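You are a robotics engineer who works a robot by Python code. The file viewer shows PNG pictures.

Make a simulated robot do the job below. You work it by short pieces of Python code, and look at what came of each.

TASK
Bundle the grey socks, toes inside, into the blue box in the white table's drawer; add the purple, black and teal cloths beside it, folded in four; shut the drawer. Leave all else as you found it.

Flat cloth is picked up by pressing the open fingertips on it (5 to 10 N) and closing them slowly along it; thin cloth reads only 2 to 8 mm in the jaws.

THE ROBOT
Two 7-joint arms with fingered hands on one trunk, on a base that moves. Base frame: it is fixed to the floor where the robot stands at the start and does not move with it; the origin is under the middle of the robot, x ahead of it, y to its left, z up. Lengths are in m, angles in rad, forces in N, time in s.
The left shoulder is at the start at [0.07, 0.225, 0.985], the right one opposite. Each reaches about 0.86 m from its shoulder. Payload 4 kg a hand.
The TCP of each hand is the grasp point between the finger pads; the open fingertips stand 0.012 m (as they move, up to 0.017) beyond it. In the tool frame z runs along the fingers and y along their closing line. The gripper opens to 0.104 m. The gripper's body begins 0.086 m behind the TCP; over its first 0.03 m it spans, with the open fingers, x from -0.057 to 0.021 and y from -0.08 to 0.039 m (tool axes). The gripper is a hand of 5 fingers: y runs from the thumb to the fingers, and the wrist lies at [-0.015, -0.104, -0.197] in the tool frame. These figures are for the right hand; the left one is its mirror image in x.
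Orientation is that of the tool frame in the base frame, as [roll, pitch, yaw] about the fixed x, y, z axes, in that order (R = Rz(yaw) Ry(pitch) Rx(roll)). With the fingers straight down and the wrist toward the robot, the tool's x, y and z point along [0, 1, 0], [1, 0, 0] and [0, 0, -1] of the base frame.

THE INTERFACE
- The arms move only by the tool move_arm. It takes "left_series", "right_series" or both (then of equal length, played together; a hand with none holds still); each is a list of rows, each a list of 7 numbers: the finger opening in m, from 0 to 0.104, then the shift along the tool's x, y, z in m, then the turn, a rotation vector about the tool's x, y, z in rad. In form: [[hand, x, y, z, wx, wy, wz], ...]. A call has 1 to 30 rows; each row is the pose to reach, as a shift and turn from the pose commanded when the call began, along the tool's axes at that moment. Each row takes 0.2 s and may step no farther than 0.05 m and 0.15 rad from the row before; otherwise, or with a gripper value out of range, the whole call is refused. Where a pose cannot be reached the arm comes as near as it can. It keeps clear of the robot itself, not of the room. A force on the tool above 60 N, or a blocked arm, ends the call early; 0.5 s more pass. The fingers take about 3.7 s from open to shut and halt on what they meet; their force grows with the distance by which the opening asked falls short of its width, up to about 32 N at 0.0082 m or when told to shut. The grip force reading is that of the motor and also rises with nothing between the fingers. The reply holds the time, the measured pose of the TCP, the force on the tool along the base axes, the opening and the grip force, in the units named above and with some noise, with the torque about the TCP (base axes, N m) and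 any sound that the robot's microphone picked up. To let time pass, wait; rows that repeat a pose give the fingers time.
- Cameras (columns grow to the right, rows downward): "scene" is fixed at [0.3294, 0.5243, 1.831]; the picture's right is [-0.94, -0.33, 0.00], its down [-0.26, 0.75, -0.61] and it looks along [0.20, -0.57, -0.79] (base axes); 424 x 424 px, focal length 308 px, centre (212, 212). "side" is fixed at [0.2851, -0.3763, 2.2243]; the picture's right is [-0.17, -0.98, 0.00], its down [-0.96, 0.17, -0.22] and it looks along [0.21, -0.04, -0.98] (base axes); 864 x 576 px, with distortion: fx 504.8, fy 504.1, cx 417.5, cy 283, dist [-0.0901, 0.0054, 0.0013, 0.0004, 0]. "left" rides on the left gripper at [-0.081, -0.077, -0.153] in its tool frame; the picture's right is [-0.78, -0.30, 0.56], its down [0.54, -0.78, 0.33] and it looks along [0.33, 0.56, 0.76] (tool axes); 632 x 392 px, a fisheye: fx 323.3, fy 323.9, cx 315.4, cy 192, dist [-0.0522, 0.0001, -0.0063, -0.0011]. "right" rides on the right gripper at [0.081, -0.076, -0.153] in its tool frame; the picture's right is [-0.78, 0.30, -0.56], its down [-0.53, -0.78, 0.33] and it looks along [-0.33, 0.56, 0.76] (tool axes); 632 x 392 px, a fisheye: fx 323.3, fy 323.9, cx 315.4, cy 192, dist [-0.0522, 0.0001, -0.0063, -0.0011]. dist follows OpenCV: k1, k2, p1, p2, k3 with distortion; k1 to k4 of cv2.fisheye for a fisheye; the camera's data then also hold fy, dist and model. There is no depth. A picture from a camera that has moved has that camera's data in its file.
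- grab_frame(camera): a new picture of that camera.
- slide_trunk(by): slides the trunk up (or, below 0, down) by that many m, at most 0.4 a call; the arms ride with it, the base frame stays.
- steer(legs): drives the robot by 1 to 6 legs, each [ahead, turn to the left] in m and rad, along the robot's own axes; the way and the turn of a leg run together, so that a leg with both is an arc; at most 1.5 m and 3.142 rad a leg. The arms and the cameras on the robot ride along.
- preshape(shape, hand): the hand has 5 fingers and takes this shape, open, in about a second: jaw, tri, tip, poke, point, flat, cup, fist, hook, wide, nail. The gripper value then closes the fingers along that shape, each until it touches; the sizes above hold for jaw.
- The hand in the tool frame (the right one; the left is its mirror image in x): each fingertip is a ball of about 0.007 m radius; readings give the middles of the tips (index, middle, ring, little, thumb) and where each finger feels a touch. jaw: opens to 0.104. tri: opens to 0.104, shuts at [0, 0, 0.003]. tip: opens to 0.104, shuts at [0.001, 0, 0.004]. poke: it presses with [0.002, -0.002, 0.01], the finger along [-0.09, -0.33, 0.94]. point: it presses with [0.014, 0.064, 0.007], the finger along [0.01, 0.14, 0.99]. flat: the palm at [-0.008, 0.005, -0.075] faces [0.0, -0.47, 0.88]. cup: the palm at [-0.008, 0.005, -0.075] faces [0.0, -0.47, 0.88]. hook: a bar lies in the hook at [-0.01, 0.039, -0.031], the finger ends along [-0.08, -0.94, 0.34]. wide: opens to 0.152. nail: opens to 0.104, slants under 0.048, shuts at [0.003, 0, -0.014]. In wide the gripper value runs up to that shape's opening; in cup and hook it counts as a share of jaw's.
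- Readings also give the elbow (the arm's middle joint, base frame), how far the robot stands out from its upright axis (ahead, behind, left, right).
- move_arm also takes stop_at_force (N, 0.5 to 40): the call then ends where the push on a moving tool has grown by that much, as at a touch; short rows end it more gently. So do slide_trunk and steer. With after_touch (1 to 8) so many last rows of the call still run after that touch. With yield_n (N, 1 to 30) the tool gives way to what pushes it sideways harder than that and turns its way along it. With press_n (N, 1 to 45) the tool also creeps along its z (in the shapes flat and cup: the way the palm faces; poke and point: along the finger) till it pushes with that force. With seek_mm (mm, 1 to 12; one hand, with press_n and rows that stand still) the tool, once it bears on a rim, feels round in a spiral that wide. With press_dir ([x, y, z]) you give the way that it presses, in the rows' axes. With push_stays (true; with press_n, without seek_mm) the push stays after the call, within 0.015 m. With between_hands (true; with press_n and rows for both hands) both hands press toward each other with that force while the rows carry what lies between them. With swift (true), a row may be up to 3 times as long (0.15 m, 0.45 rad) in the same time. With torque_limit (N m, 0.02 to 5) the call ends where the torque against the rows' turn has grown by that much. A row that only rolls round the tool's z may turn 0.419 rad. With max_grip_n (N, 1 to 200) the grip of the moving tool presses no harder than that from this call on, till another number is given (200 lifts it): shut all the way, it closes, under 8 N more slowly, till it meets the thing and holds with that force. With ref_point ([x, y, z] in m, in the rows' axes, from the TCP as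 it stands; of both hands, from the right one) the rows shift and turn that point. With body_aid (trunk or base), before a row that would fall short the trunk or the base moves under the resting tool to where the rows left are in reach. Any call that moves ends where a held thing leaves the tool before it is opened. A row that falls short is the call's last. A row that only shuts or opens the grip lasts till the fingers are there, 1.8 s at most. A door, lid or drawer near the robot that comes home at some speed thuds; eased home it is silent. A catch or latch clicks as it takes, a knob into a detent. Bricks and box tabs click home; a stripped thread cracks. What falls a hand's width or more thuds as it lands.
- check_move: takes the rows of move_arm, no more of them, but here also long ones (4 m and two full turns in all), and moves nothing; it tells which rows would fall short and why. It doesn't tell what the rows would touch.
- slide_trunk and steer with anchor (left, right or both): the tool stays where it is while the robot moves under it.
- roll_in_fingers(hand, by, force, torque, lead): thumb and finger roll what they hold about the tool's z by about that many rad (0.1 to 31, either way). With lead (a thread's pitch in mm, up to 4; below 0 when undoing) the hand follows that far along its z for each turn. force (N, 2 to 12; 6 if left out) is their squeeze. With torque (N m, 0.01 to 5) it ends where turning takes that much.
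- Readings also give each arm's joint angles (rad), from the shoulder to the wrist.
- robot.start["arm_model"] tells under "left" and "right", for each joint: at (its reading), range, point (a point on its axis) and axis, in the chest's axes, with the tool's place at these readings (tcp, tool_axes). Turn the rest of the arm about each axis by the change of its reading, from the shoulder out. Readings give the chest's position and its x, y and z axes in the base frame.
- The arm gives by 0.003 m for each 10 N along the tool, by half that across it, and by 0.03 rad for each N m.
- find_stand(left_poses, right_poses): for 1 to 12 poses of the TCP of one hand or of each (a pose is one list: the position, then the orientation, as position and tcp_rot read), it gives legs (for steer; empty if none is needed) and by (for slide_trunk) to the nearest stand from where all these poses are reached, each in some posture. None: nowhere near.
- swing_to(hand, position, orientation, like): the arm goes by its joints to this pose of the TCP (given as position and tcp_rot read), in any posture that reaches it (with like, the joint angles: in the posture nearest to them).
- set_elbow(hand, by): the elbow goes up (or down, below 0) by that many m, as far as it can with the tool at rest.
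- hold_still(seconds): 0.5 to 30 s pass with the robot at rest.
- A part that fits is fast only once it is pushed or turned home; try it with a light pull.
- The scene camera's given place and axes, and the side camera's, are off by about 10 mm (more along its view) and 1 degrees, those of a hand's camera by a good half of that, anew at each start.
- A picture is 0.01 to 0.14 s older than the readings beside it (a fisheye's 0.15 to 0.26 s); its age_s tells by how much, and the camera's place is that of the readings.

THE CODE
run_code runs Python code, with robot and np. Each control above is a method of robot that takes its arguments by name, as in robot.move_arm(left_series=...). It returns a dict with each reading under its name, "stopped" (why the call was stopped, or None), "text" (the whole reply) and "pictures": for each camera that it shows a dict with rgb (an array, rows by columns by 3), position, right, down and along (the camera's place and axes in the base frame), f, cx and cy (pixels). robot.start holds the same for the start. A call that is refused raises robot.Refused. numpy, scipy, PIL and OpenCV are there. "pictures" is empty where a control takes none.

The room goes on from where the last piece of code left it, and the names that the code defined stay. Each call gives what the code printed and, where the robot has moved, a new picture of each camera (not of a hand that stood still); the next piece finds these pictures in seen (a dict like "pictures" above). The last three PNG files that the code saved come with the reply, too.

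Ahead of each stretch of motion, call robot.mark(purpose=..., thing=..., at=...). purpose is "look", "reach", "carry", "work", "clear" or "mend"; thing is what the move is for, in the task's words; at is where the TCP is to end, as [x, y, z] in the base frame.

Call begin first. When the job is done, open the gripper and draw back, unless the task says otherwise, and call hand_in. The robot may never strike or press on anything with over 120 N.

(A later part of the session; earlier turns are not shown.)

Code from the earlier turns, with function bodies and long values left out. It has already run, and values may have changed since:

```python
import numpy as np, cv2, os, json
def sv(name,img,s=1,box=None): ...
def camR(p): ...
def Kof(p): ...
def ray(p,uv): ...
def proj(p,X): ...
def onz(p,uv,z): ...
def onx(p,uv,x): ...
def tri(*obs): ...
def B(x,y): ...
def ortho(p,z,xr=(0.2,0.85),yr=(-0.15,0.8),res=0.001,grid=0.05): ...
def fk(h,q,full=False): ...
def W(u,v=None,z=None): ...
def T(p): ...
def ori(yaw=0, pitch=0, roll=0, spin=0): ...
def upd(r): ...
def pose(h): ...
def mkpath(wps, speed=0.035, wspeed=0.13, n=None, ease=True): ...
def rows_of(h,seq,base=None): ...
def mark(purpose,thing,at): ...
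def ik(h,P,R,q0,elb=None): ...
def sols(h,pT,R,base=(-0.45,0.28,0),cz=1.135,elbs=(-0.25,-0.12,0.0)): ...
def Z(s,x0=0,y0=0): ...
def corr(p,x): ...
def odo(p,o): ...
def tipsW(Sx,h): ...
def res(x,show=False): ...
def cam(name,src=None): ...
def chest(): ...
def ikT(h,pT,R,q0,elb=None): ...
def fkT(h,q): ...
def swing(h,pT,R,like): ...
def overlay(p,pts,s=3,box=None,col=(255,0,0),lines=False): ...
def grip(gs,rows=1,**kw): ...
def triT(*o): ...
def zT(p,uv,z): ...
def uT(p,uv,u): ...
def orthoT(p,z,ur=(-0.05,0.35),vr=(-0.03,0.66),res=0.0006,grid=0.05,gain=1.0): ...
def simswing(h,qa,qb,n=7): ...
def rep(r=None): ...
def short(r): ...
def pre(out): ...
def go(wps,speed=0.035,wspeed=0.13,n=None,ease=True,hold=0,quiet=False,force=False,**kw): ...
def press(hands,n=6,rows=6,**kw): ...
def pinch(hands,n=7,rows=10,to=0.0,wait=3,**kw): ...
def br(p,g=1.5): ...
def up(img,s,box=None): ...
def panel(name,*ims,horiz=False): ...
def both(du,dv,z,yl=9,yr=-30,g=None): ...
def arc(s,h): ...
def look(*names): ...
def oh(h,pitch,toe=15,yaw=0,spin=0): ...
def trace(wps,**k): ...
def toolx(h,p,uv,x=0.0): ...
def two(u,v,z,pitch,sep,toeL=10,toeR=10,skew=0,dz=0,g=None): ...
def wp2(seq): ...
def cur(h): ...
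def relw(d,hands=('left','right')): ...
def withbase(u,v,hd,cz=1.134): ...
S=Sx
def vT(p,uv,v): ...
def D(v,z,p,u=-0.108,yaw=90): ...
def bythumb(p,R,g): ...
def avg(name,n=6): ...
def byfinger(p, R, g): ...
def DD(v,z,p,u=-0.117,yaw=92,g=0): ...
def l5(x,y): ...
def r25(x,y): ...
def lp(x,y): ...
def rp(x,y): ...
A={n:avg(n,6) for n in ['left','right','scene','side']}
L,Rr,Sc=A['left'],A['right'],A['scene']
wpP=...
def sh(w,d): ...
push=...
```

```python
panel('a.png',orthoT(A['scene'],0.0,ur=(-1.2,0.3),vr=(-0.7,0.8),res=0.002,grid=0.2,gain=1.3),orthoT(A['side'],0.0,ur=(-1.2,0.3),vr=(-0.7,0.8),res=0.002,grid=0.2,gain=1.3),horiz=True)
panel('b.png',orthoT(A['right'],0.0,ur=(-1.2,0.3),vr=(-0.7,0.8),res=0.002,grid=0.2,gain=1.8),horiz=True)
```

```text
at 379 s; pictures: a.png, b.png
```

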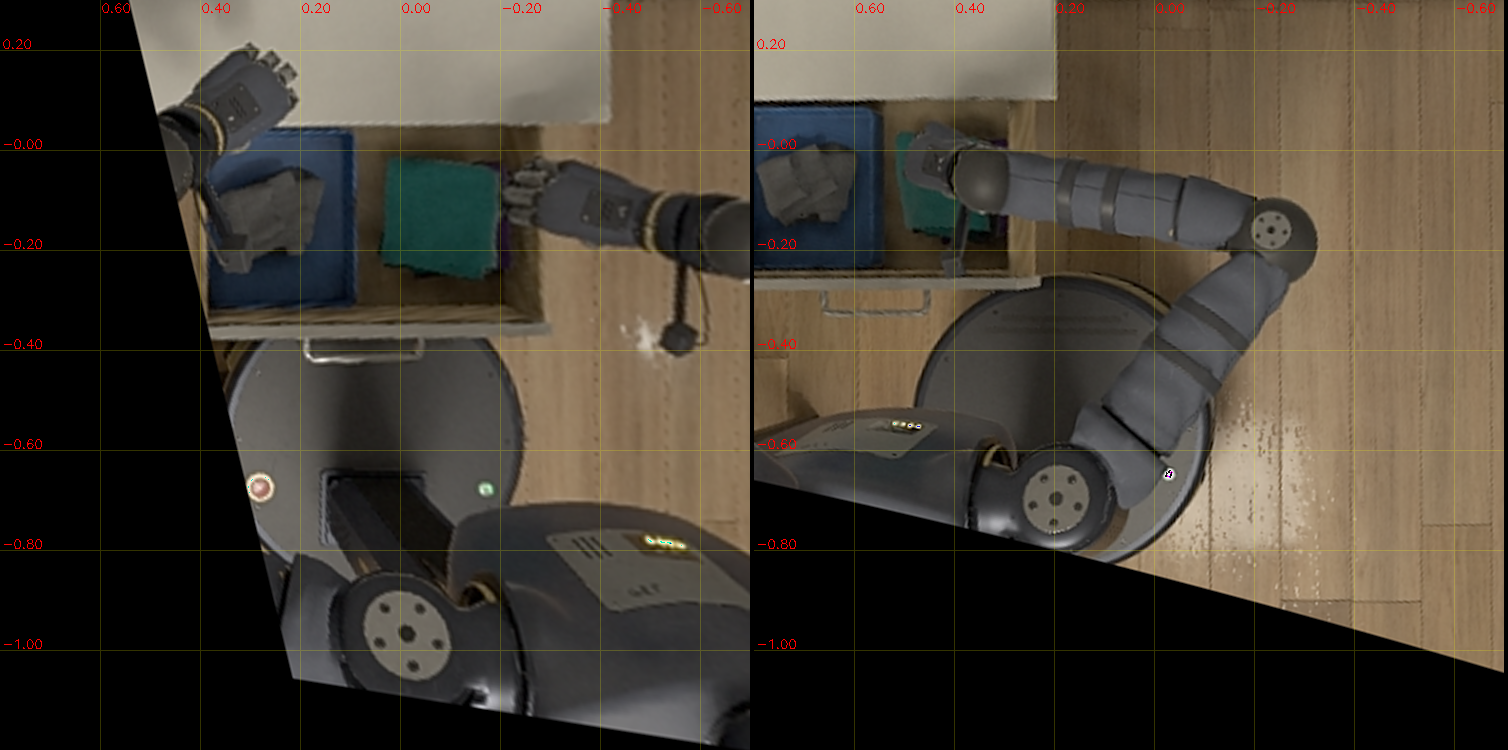

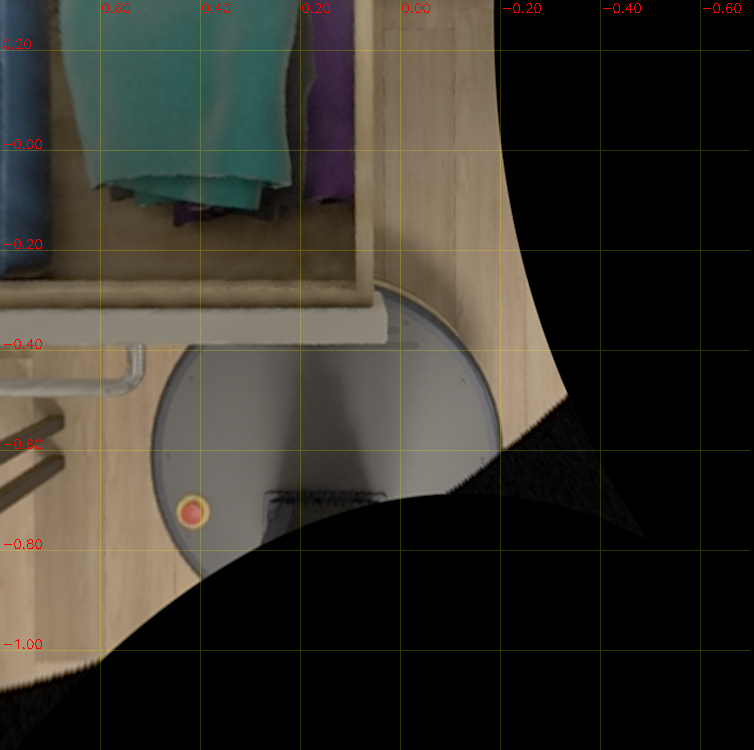

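```python
mark('reach','drawer',(-0.285,0.335,0.748))
r=upd(robot.steer(legs=[[-0.16,0.0]])); rep(r); print(r['stopped'])
a=[((-0.225,0.40,0.88),ori(yaw=-35,pitch=8),0.012),((-0.28,0.36,0.82),ori(yaw=-16,pitch=15),0.002),((-0.289,0.335,0.75),ori(yaw=-6,pitch=24),0)]
push=[((-0.24,0.335,0.748),ori(yaw=-5,pitch=27),0),((-0.14,0.335,0.748),ori(yaw=-4,pitch=35),0),((-0.04,0.335,0.748),ori(yaw=-3,pitch=42),0)]
trace({'left':a+push})
if not r['stopped']:
    r=go({'left':a},speed=0.035); short(r)
A={n:avg(n,3) for n in ['left','right','scene','side']}
panel('a.png',up(br(A['left'],1.6),1.5),up(br(A['right'],1.6),1.5),horiz=False)
```

```text
left T [-0.1617  0.4326  0.9215] z [ 0.05 -0.07 -1.  ] y [ 0.57 -0.82  0.08] w 0.0333 gf 0.0 F [-0.7  1.3 -0.7] elb [-0.5   0.66  1.06] q [ 0.78  1.25 -0.7   1.82  1.74 -1.1  -0.55]
right T [-0.2673  0.1082  0.8405] z [-0.01 -0.03 -1.  ] y [ 0.3   0.95 -0.03] w 0.0318 gf 0.0 F [-0.3 -0.6 -0.4] elb [-0.35 -0.29  1.06] q [ 1.28  0.68 -1.56  2.1   1.18 -0.93  0.19]
base T [-0.6681  0.1316] hd -0.014 chest z 1.1332 t 380.3
None
left 3 [-0.24  0.39  0.87] wr [-0.35  0.47  1.05] el [-0.57  0.68  1.11] [ 0.49  1.53 -0.81  2.32  0.96 -0.6   0.49] 0.0 0.0
left 7 [-0.29  0.34  0.76] wr [-0.45  0.38  0.9 ] el [-0.58  0.65  0.99] [ 0.01  1.16 -0.97  2.39 -0.48 -0.99  1.48] 0.0 0.0
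left 11 [-0.18  0.34  0.75] wr [-0.37  0.36  0.86] el [-0.55  0.61  0.93] [ 0.17  0.93 -0.93  2.08 -0.57 -0.88  1.5 ] 0.0 0.0
left 15 [-0.05  0.34  0.75] wr [-0.26  0.36  0.83] el [-0.49  0.55  0.9 ] [ 0.36  0.71 -0.88  1.68 -0.72 -0.67  1.59] 0.0 0.0
left 16 [-0.04  0.34  0.75] wr [-0.25  0.36  0.82] el [-0.49  0.55  0.89] [ 0.38  0.69 -0.88  1.64 -0.74 -0.65  1.6 ] 0.0 0.0
left T [-0.2877  0.3348  0.749 ] z [ 0.4  -0.04 -0.91] y [ 0.91 -0.1   0.41] w 0.0 gf 2.9 F [1.6 0.4 0.2] elb [-0.58  0.64  0.97] q [ 0.02  1.12 -1.02  2.36 -0.6  -1.04  1.54]
right T [-0.2662  0.1082  0.8399] z [-0.01 -0.03 -1.  ] y [ 0.3   0.95 -0.03] w 0.0318 gf 0.1 F [-0.5  0.   0. ] elb [-0.35 -0.29  1.06] q [ 1.28  0.68 -1.56  2.1   1.18 -0.93  0.19]
base T [-0.6681  0.1316] hd -0.014 chest z 1.1333 t 382.8
at 383 s; pictures: scene, right, left, side, a.png
```

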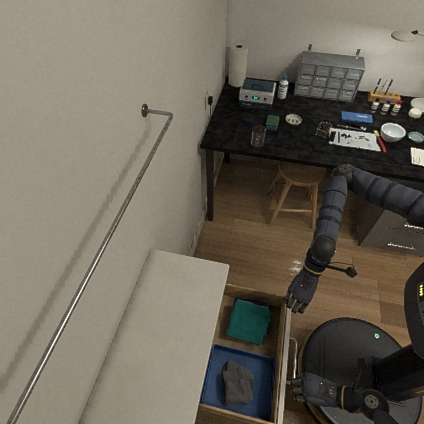

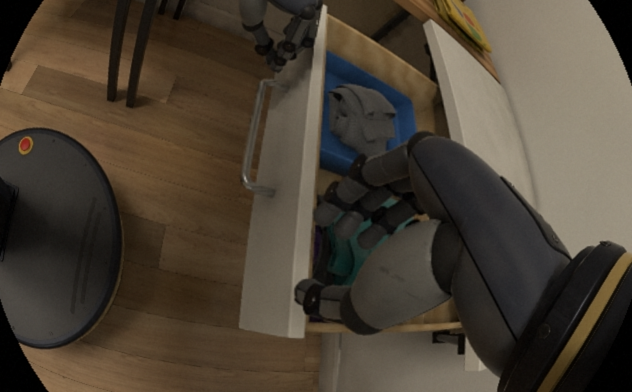

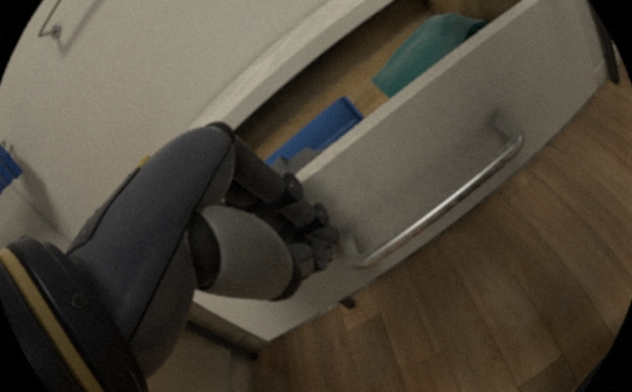

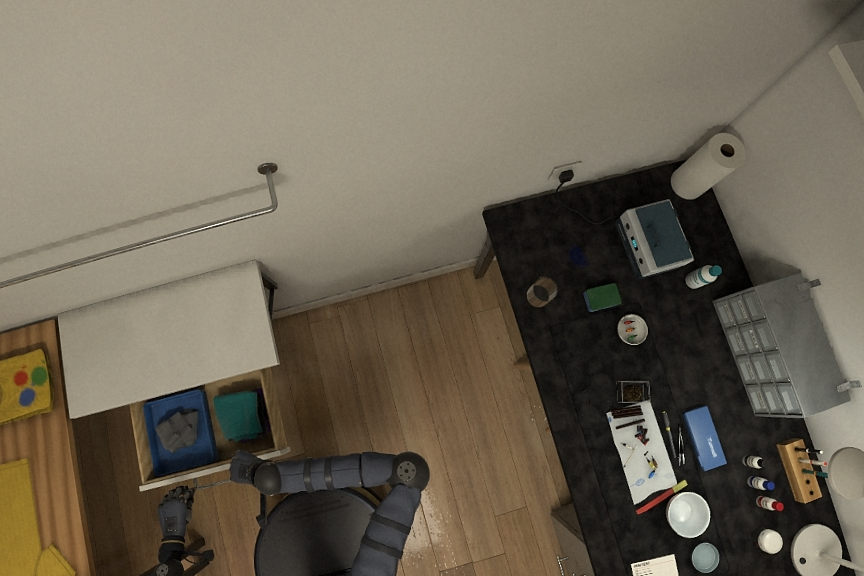

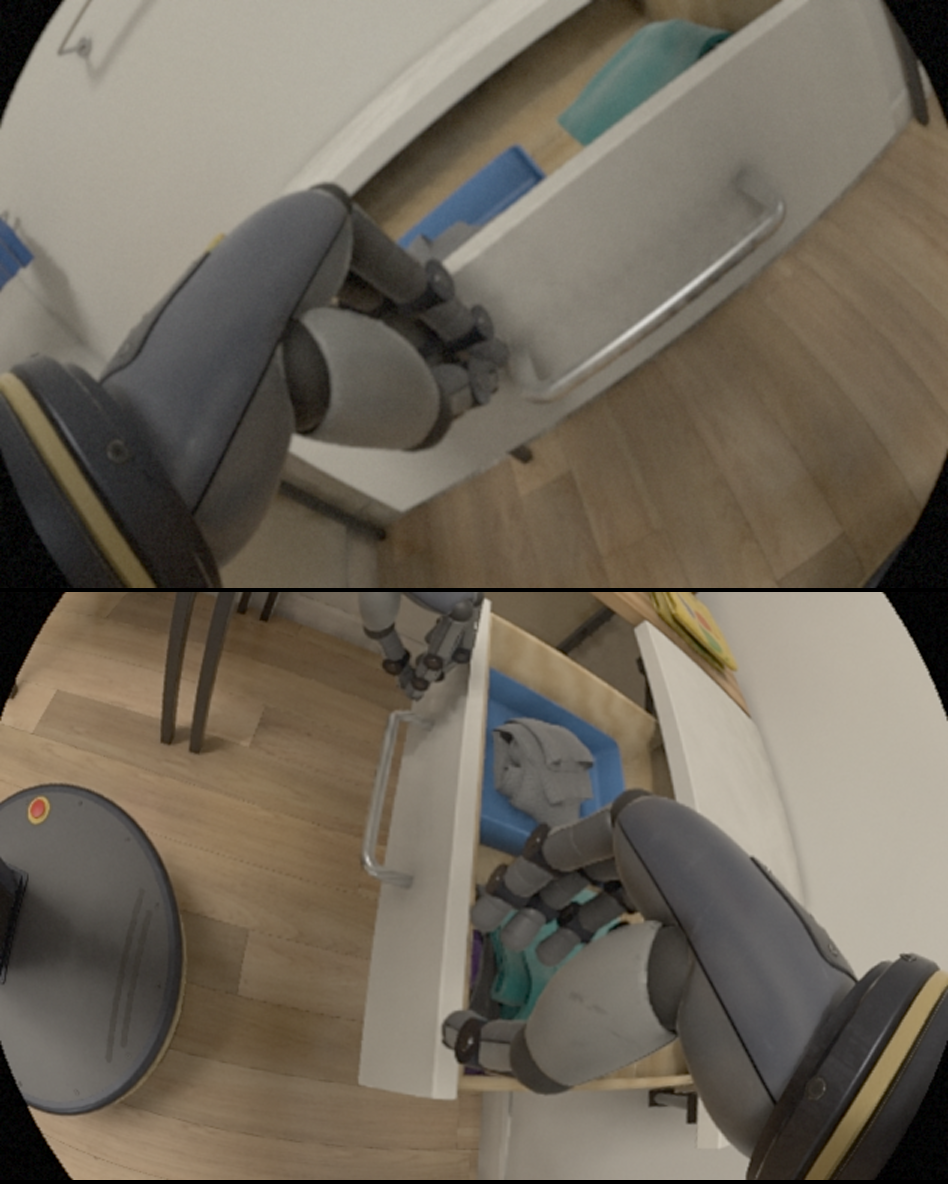

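```python
L=A['left']
zs=[vT(L,[(660/1.5,20/1.5),(640/1.5,26/1.5),(690/1.5,22/1.5)],v) for v in (0.11,0.13)]
print(zs)
if max(z[:,2].max() for z in zs[:1])<0.765:
    mark('work','drawer',(-0.018,0.335,0.748))
    push=[((-0.24,0.335,0.748),ori(yaw=-5,pitch=27),0),((-0.14,0.335,0.748),ori(yaw=-4,pitch=35),0),((-0.046,0.335,0.748),ori(yaw=-3,pitch=42),0)]
    r=go({'left':push},speed=0.013); short(r)
    print([l for l in r['text'].split('\n') if 'sound' in l.lower() or 'heard' in l.lower()])
    A={n:avg(n,3) for n in ['left','right','scene','side']}
    panel('a.png',up(br(A['left'],1.6),1.5),up(br(A['right'],1.6),1.5),horiz=False)
```

```text
[array([[-0.0686,  0.11  ,  0.742 ],
       [-0.021 ,  0.11  ,  0.7329],
       [-0.1161,  0.11  ,  0.7432]]), array([[-0.1125,  0.13  ,  0.7559],
       [-0.0707,  0.13  ,  0.748 ],
       [-0.1541,  0.13  ,  0.757 ]])]
left T [-0.0506  0.3334  0.7463] z [ 0.66 -0.04 -0.75] y [ 0.75 -0.04  0.67] w 0.0 gf 3.0 F [-10.3  -2.   -1.6] elb [-0.49  0.55  0.9 ] q [ 0.37  0.71 -0.9   1.67 -0.74 -0.67  1.62]
right T [-0.2671  0.1082  0.8403] z [-0.01 -0.03 -1.  ] y [ 0.3   0.95 -0.03] w 0.0318 gf 0.1 F [-1.  -1.   0.9] elb [-0.35 -0.29  1.06] q [ 1.28  0.68 -1.56  2.1   1.18 -0.93  0.19]
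base T [-0.6681  0.1316] hd -0.014 chest z 1.133 t 387.3
  | left_touch: [-, [0.012, 0.0186, -0.002], [0.0301, 0.0202, -0.006], -, -]
[]
at 387 s; pictures: scene, left, side, a.png
```

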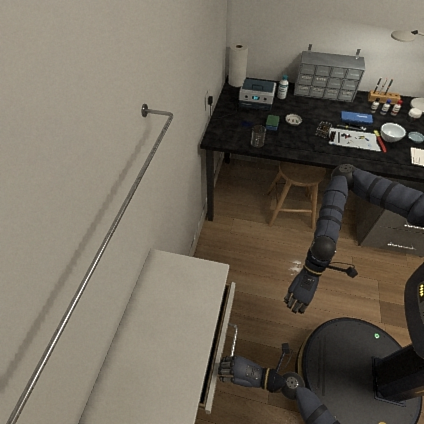

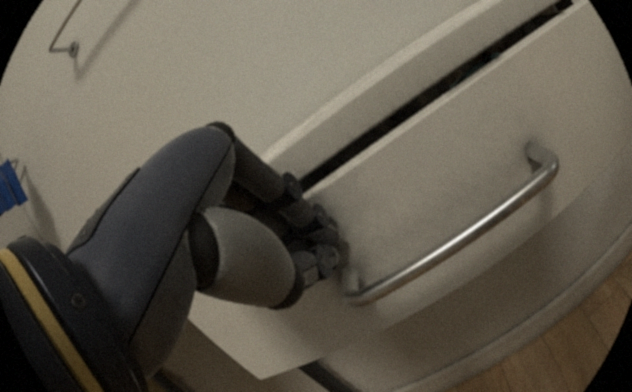

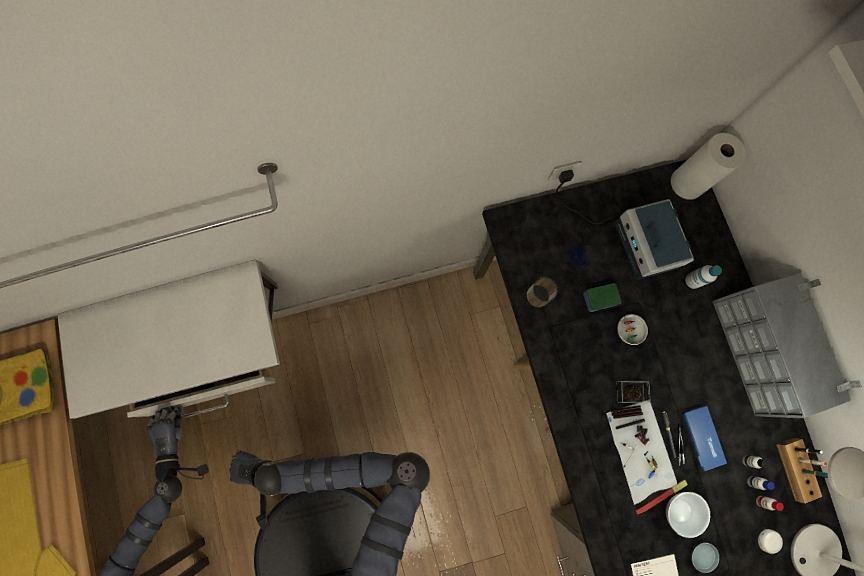

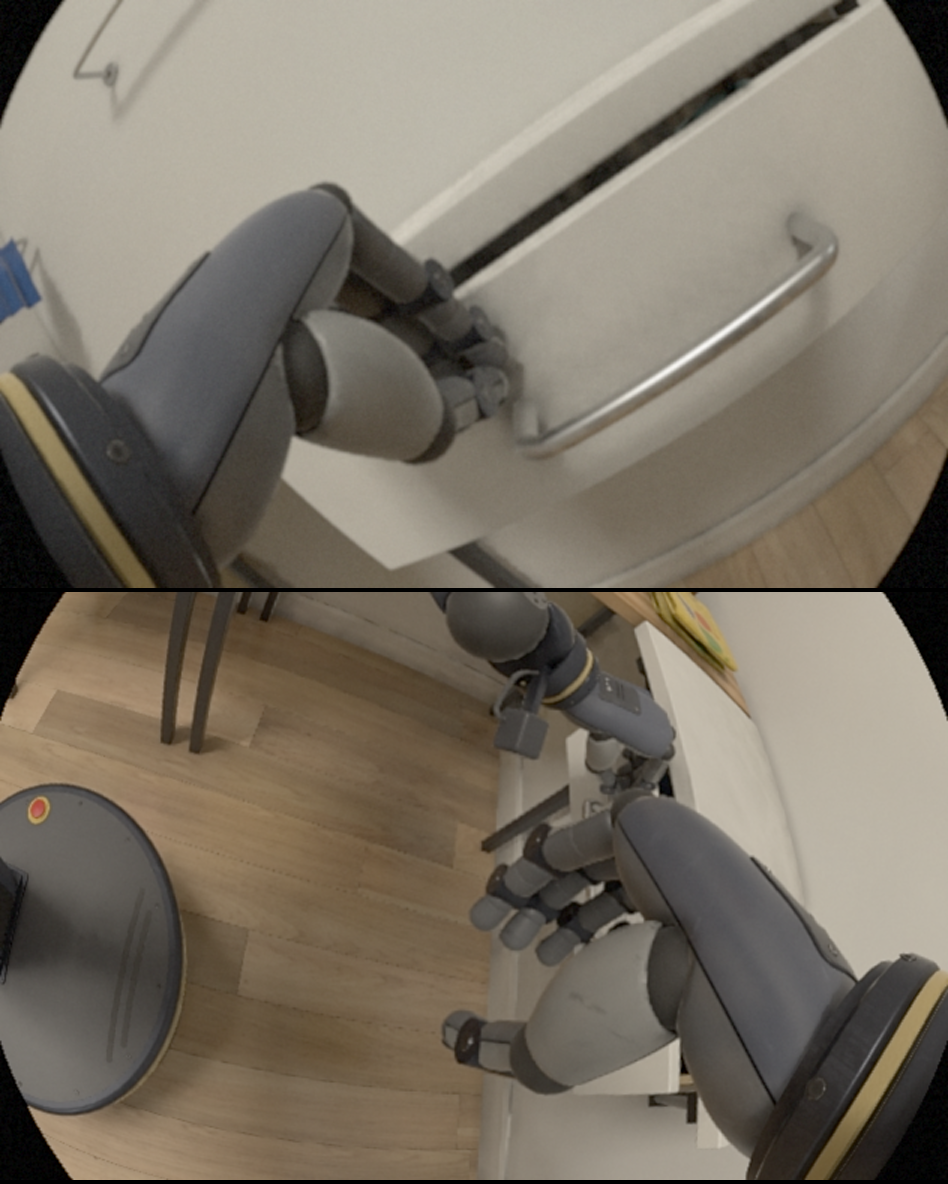

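```python
r=go({'left':[((-0.028,0.335,0.747),ori(yaw=-3,pitch=52),0),((0.0,0.335,0.747),ori(yaw=-3,pitch=54),0)]},n=10,ease=False,stop_at_force=12); short(r)
print(r['text'][:1500])
A={n:avg(n,3) for n in ['left','right','scene','side']}
panel('a.png',up(br(A['left'],1.6),1.5),up(br(A['right'],1.6),1.5),horiz=False)
```

```text
STOPPED: stopped in row 10 (left hand): the force on the tool changed by as much as was asked; the commanded pose now lies on the row's line, as far along as the tool got
left T [-0.01    0.3346  0.7457] z [ 0.81 -0.04 -0.59] y [ 0.59 -0.03  0.81] w 0.0019 gf 3.3 F [-7.7 -0.1 -0.1] elb [-0.48  0.52  0.87] q [ 0.37  0.57 -0.84  1.41 -1.32 -0.61  2.06]
right T [-0.2672  0.1083  0.8404] z [-0.01 -0.03 -1.  ] y [ 0.3   0.95 -0.03] w 0.0318 gf 0.0 F [-0.9 -1.   0.2] elb [-0.35 -0.29  1.06] q [ 1.28  0.68 -1.56  2.1   1.18 -0.93  0.19]
base T [-0.6679  0.1316] hd -0.016 chest z 1.1329 t 390.4
  | left_touch: [[-0.0031, 0.0013, 0.0075], [0.0128, 0.0177, -0.0008], [0.0251, 0.0103, 0.0038], -, -]
  | heard: thud
  | stopped in row 10 (left hand): the force on the tool changed by as much as was asked; the commanded pose now lies on the row's line, as far along as the tool got
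t: 390.4
left_position: [0.4036, 0.3322, 0.7457]
left_tcp_rot: [2.197, -0.003, 1.613]
left_wrist_force: [-7.7, -0.8, -0.1]
left_wrist_torque: [-0.08, -0.07, 0.47]
left_gripper_width: 0.0019
left_finger_force: 3.3
left_shape: jaw
left_fingertips: [[-0.0076, 0.0009, 0.0027], [0.0108, -0.0023, 0.0019], [0.0279, 0.0032, 0.0], [0.0427, 0.0055, -0.0138], [0.0002, -0.0084, 0.0012]]
left_touch: [[-0.0031, 0.0013, 0.0075], [0.0128, 0.0177, -0.0008], [0.0251, 0.0103, 0.0038], -, -]
left_joint angles: [0.367, 0.572, -0.838, 1.414, -1.321, -0.607, 2.061]
left_elbow: [-0.082, 0.469, 0.871]
right_position: [0.1688, 0.0827, 0.8404]
right_tcp_rot: [-3.108, -0.002, 2.929]
right_wrist_force: [-0.8, -1.1, 0.2]
right_wrist_torque: [0.39, -0.26, 0.01]
right_gripper_width: 0.0318
right_finger_force: 0.0
right_shape: jaw
right_fingertips: [[0.0062, 0.0242, 0.0043], [-0.0105, 0.0237, 0.0041], [-0.0276, 0.0241, 0.0001], [-0.0419, 0.027, -0.0121], [0.0005, -0.0246, 0.003]]
right_joint angles: [1.279, 0.679, -1.559, 2.105, 1.183, -0.934, 0.188]
right_elbow: [0.126, -0.324, 1.056]
left joints allow a turn about the tool's z of: [2.094, -2.269]
trunk travel left (down, up): [-0.628, 0.312]
robot x, y, heading: [-0.2323, 0.0683, 0.078]
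stands out: [0.67, 0.27, 0.47, 0.48]
chest position: [-0.2357, 0.0645, 1.1329]
chest axes: [[0.9967, 0.0811, 0.0014], [-0.0811, 0.9967, -0.0001], [-0.0014, 0.0, 1.0]]
heard: thud
stopped in row 10 (left hand): the force on the tool changed by as much as was asked; the comma
at 390 s; pictures: scene, left, side, a.png
```

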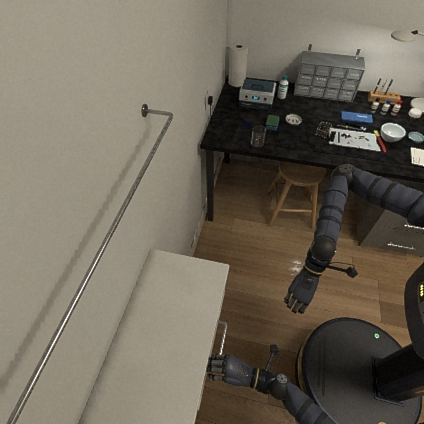

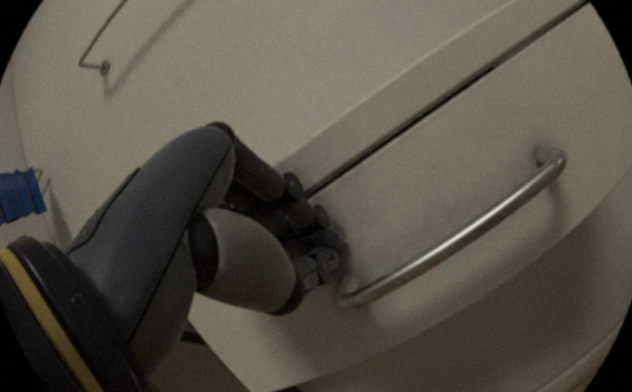

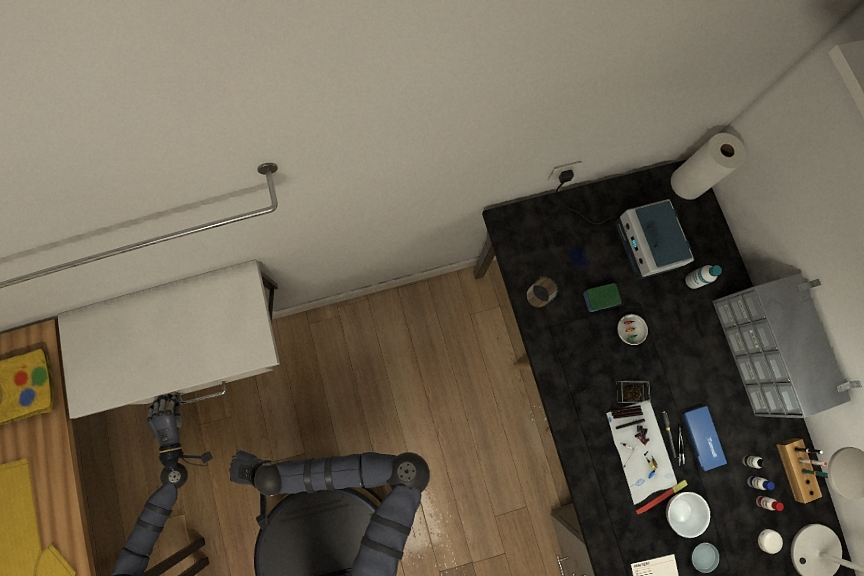

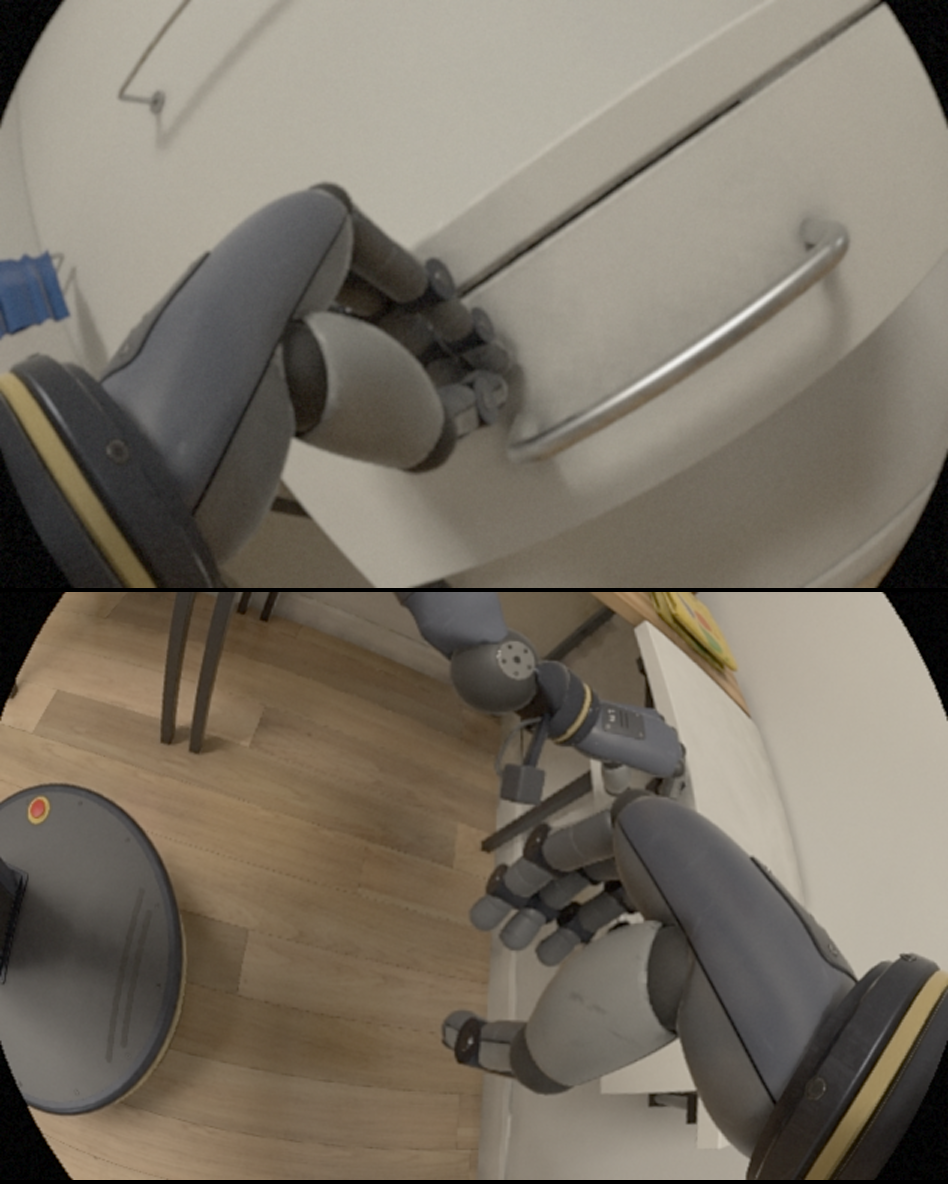

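```python
mark('clear','drawer',(-0.18,0.35,0.82))
r=go({'left':[((-0.06,0.336,0.757),ori(yaw=-3,pitch=48),0.008),((-0.13,0.343,0.79),ori(yaw=-3,pitch=38),0.03),((-0.18,0.35,0.82),ori(yaw=-3,pitch=32),0.05)]},speed=0.025); short(r)
A={n:avg(n,4) for n in ['left','right','scene','side']}
panel('a.png',up(br(A['left'],1.6),1.5),up(br(A['right'],1.6),1.5),horiz=False)
panel('b.png',orthoT(A['side'],0.715,ur=(-0.12,0.08),vr=(0.0,0.5),res=0.0005,gain=1.3),orthoT(A['scene'],0.715,ur=(-0.12,0.08),vr=(0.0,0.5),res=0.0005,gain=1.3),orthoT(A['left'],0.715,ur=(-0.12,0.08),vr=(0.0,0.5),res=0.0005,gain=1.3),horiz=False)
st=robot.start['pictures']
panel('c.png',up(st['side']['rgb'],1.2),up(A['side']['rgb'].astype(np.uint8),1.2),horiz=False)
```

```text
left T [-0.1766  0.3499  0.8211] z [ 0.52 -0.03 -0.85] y [ 0.85 -0.05  0.52] w 0.0485 gf 0.0 F [ 0.6 -0.4 -0.2] elb [-0.54  0.63  0.96] q [ 0.23  1.06 -0.84  2.28 -0.33 -0.99  1.39]
right T [-0.2663  0.1082  0.8399] z [-0.01 -0.03 -1.  ] y [ 0.3   0.95 -0.03] w 0.0318 gf 0.0 F [-0.7 -0.4  0.3] elb [-0.35 -0.29  1.06] q [ 1.28  0.68 -1.56  2.11  1.18 -0.94  0.19]
base T [-0.6681  0.1316] hd -0.014 chest z 1.1324 t 392.9
at 393 s; pictures: scene, left, side, a.png, b.png, c.png
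```

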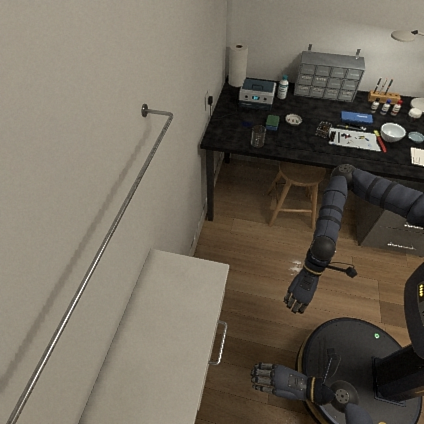

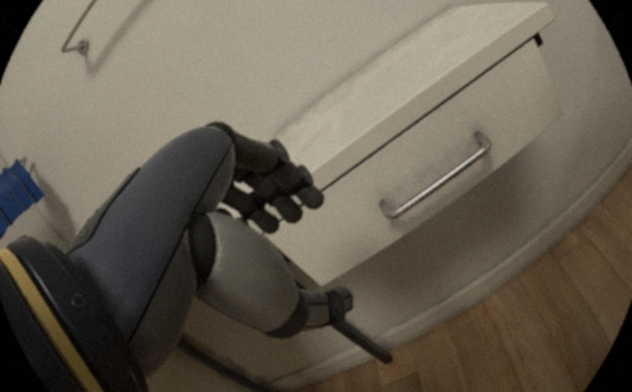

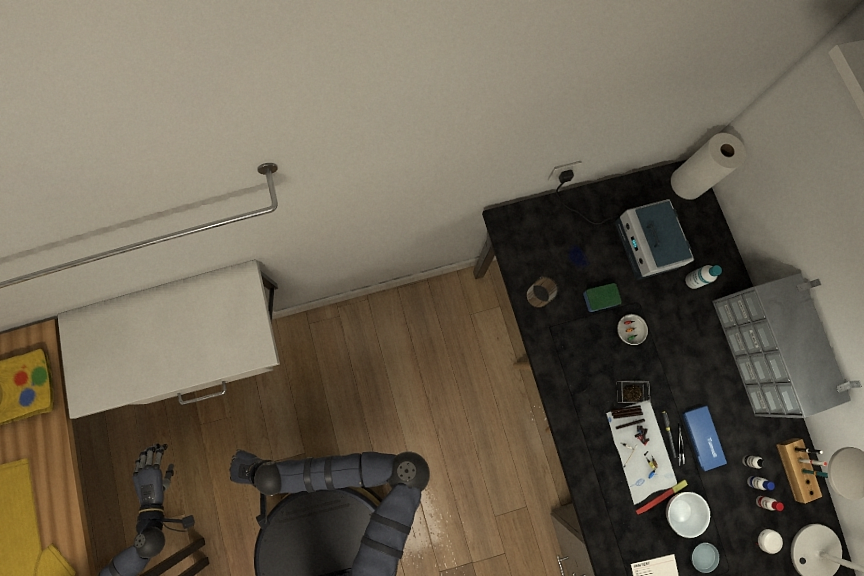

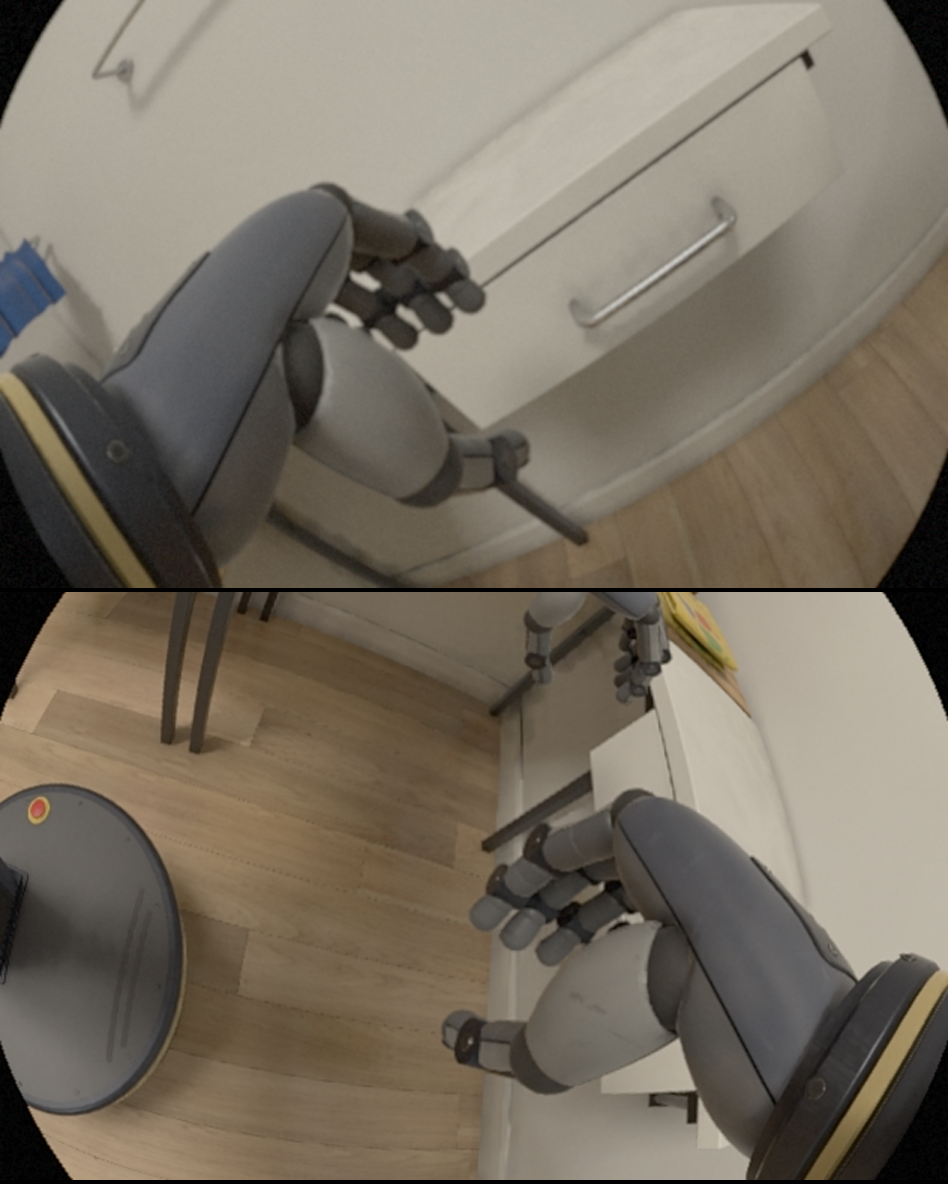

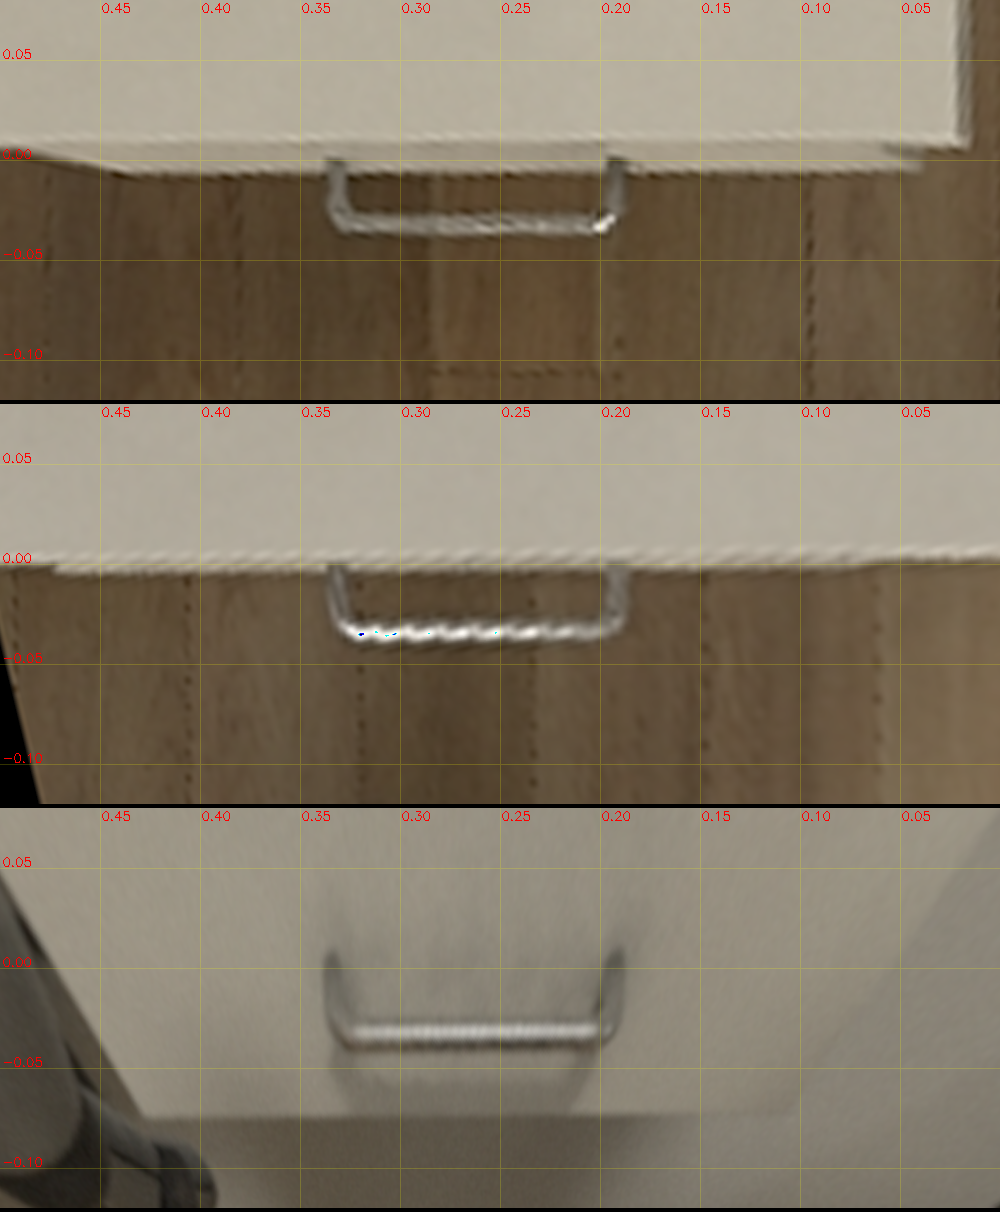

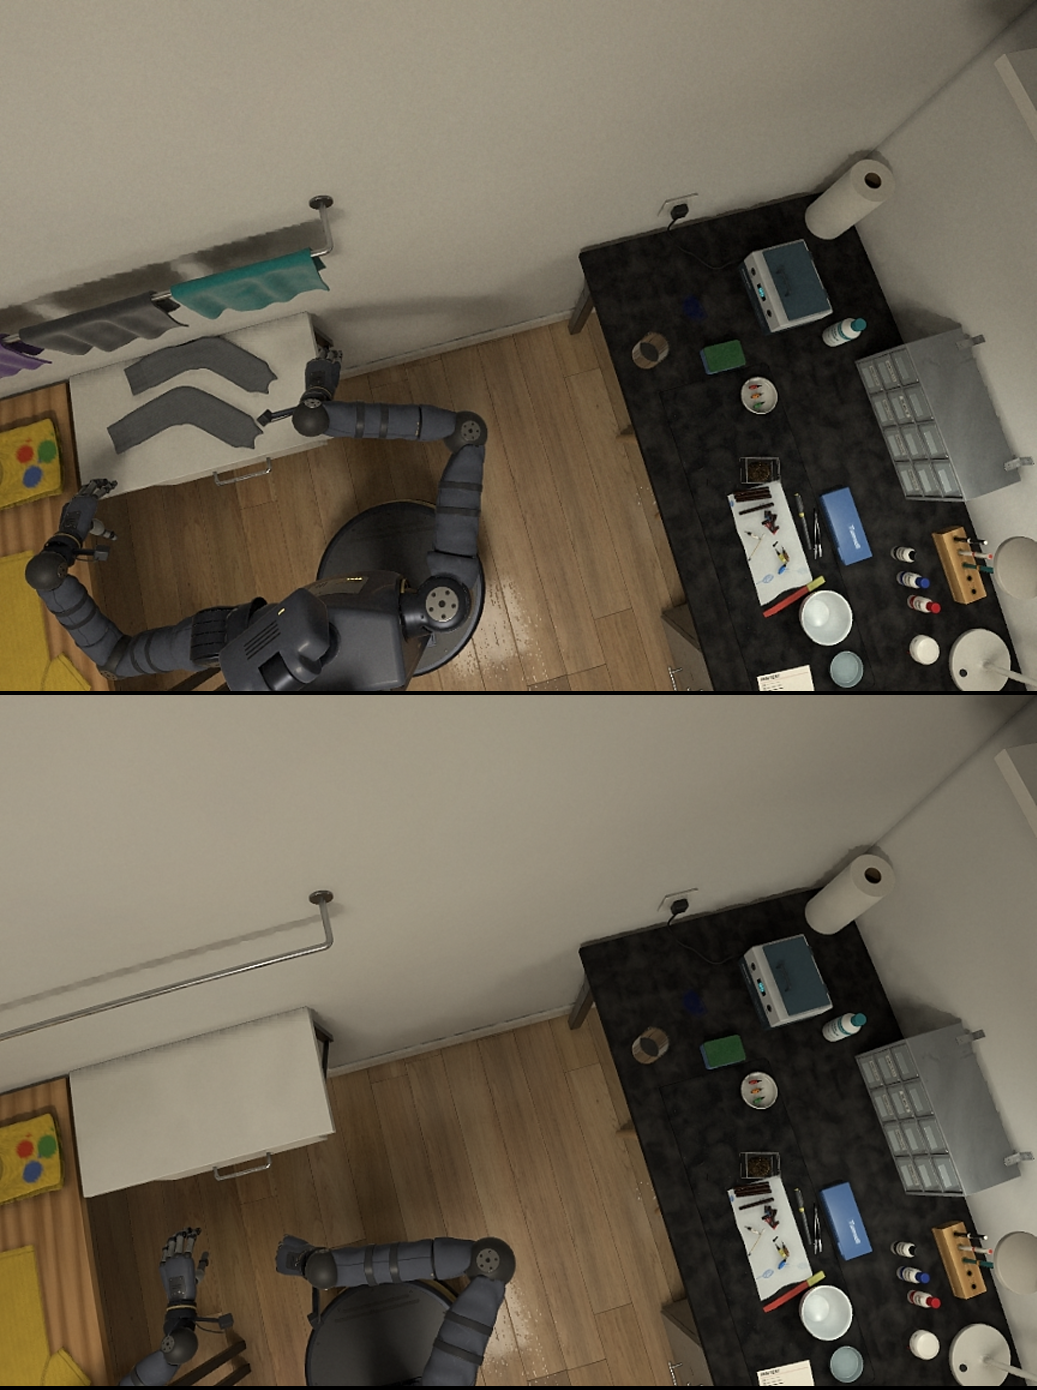

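Request:
hand_in()

```text
Handed in.
```

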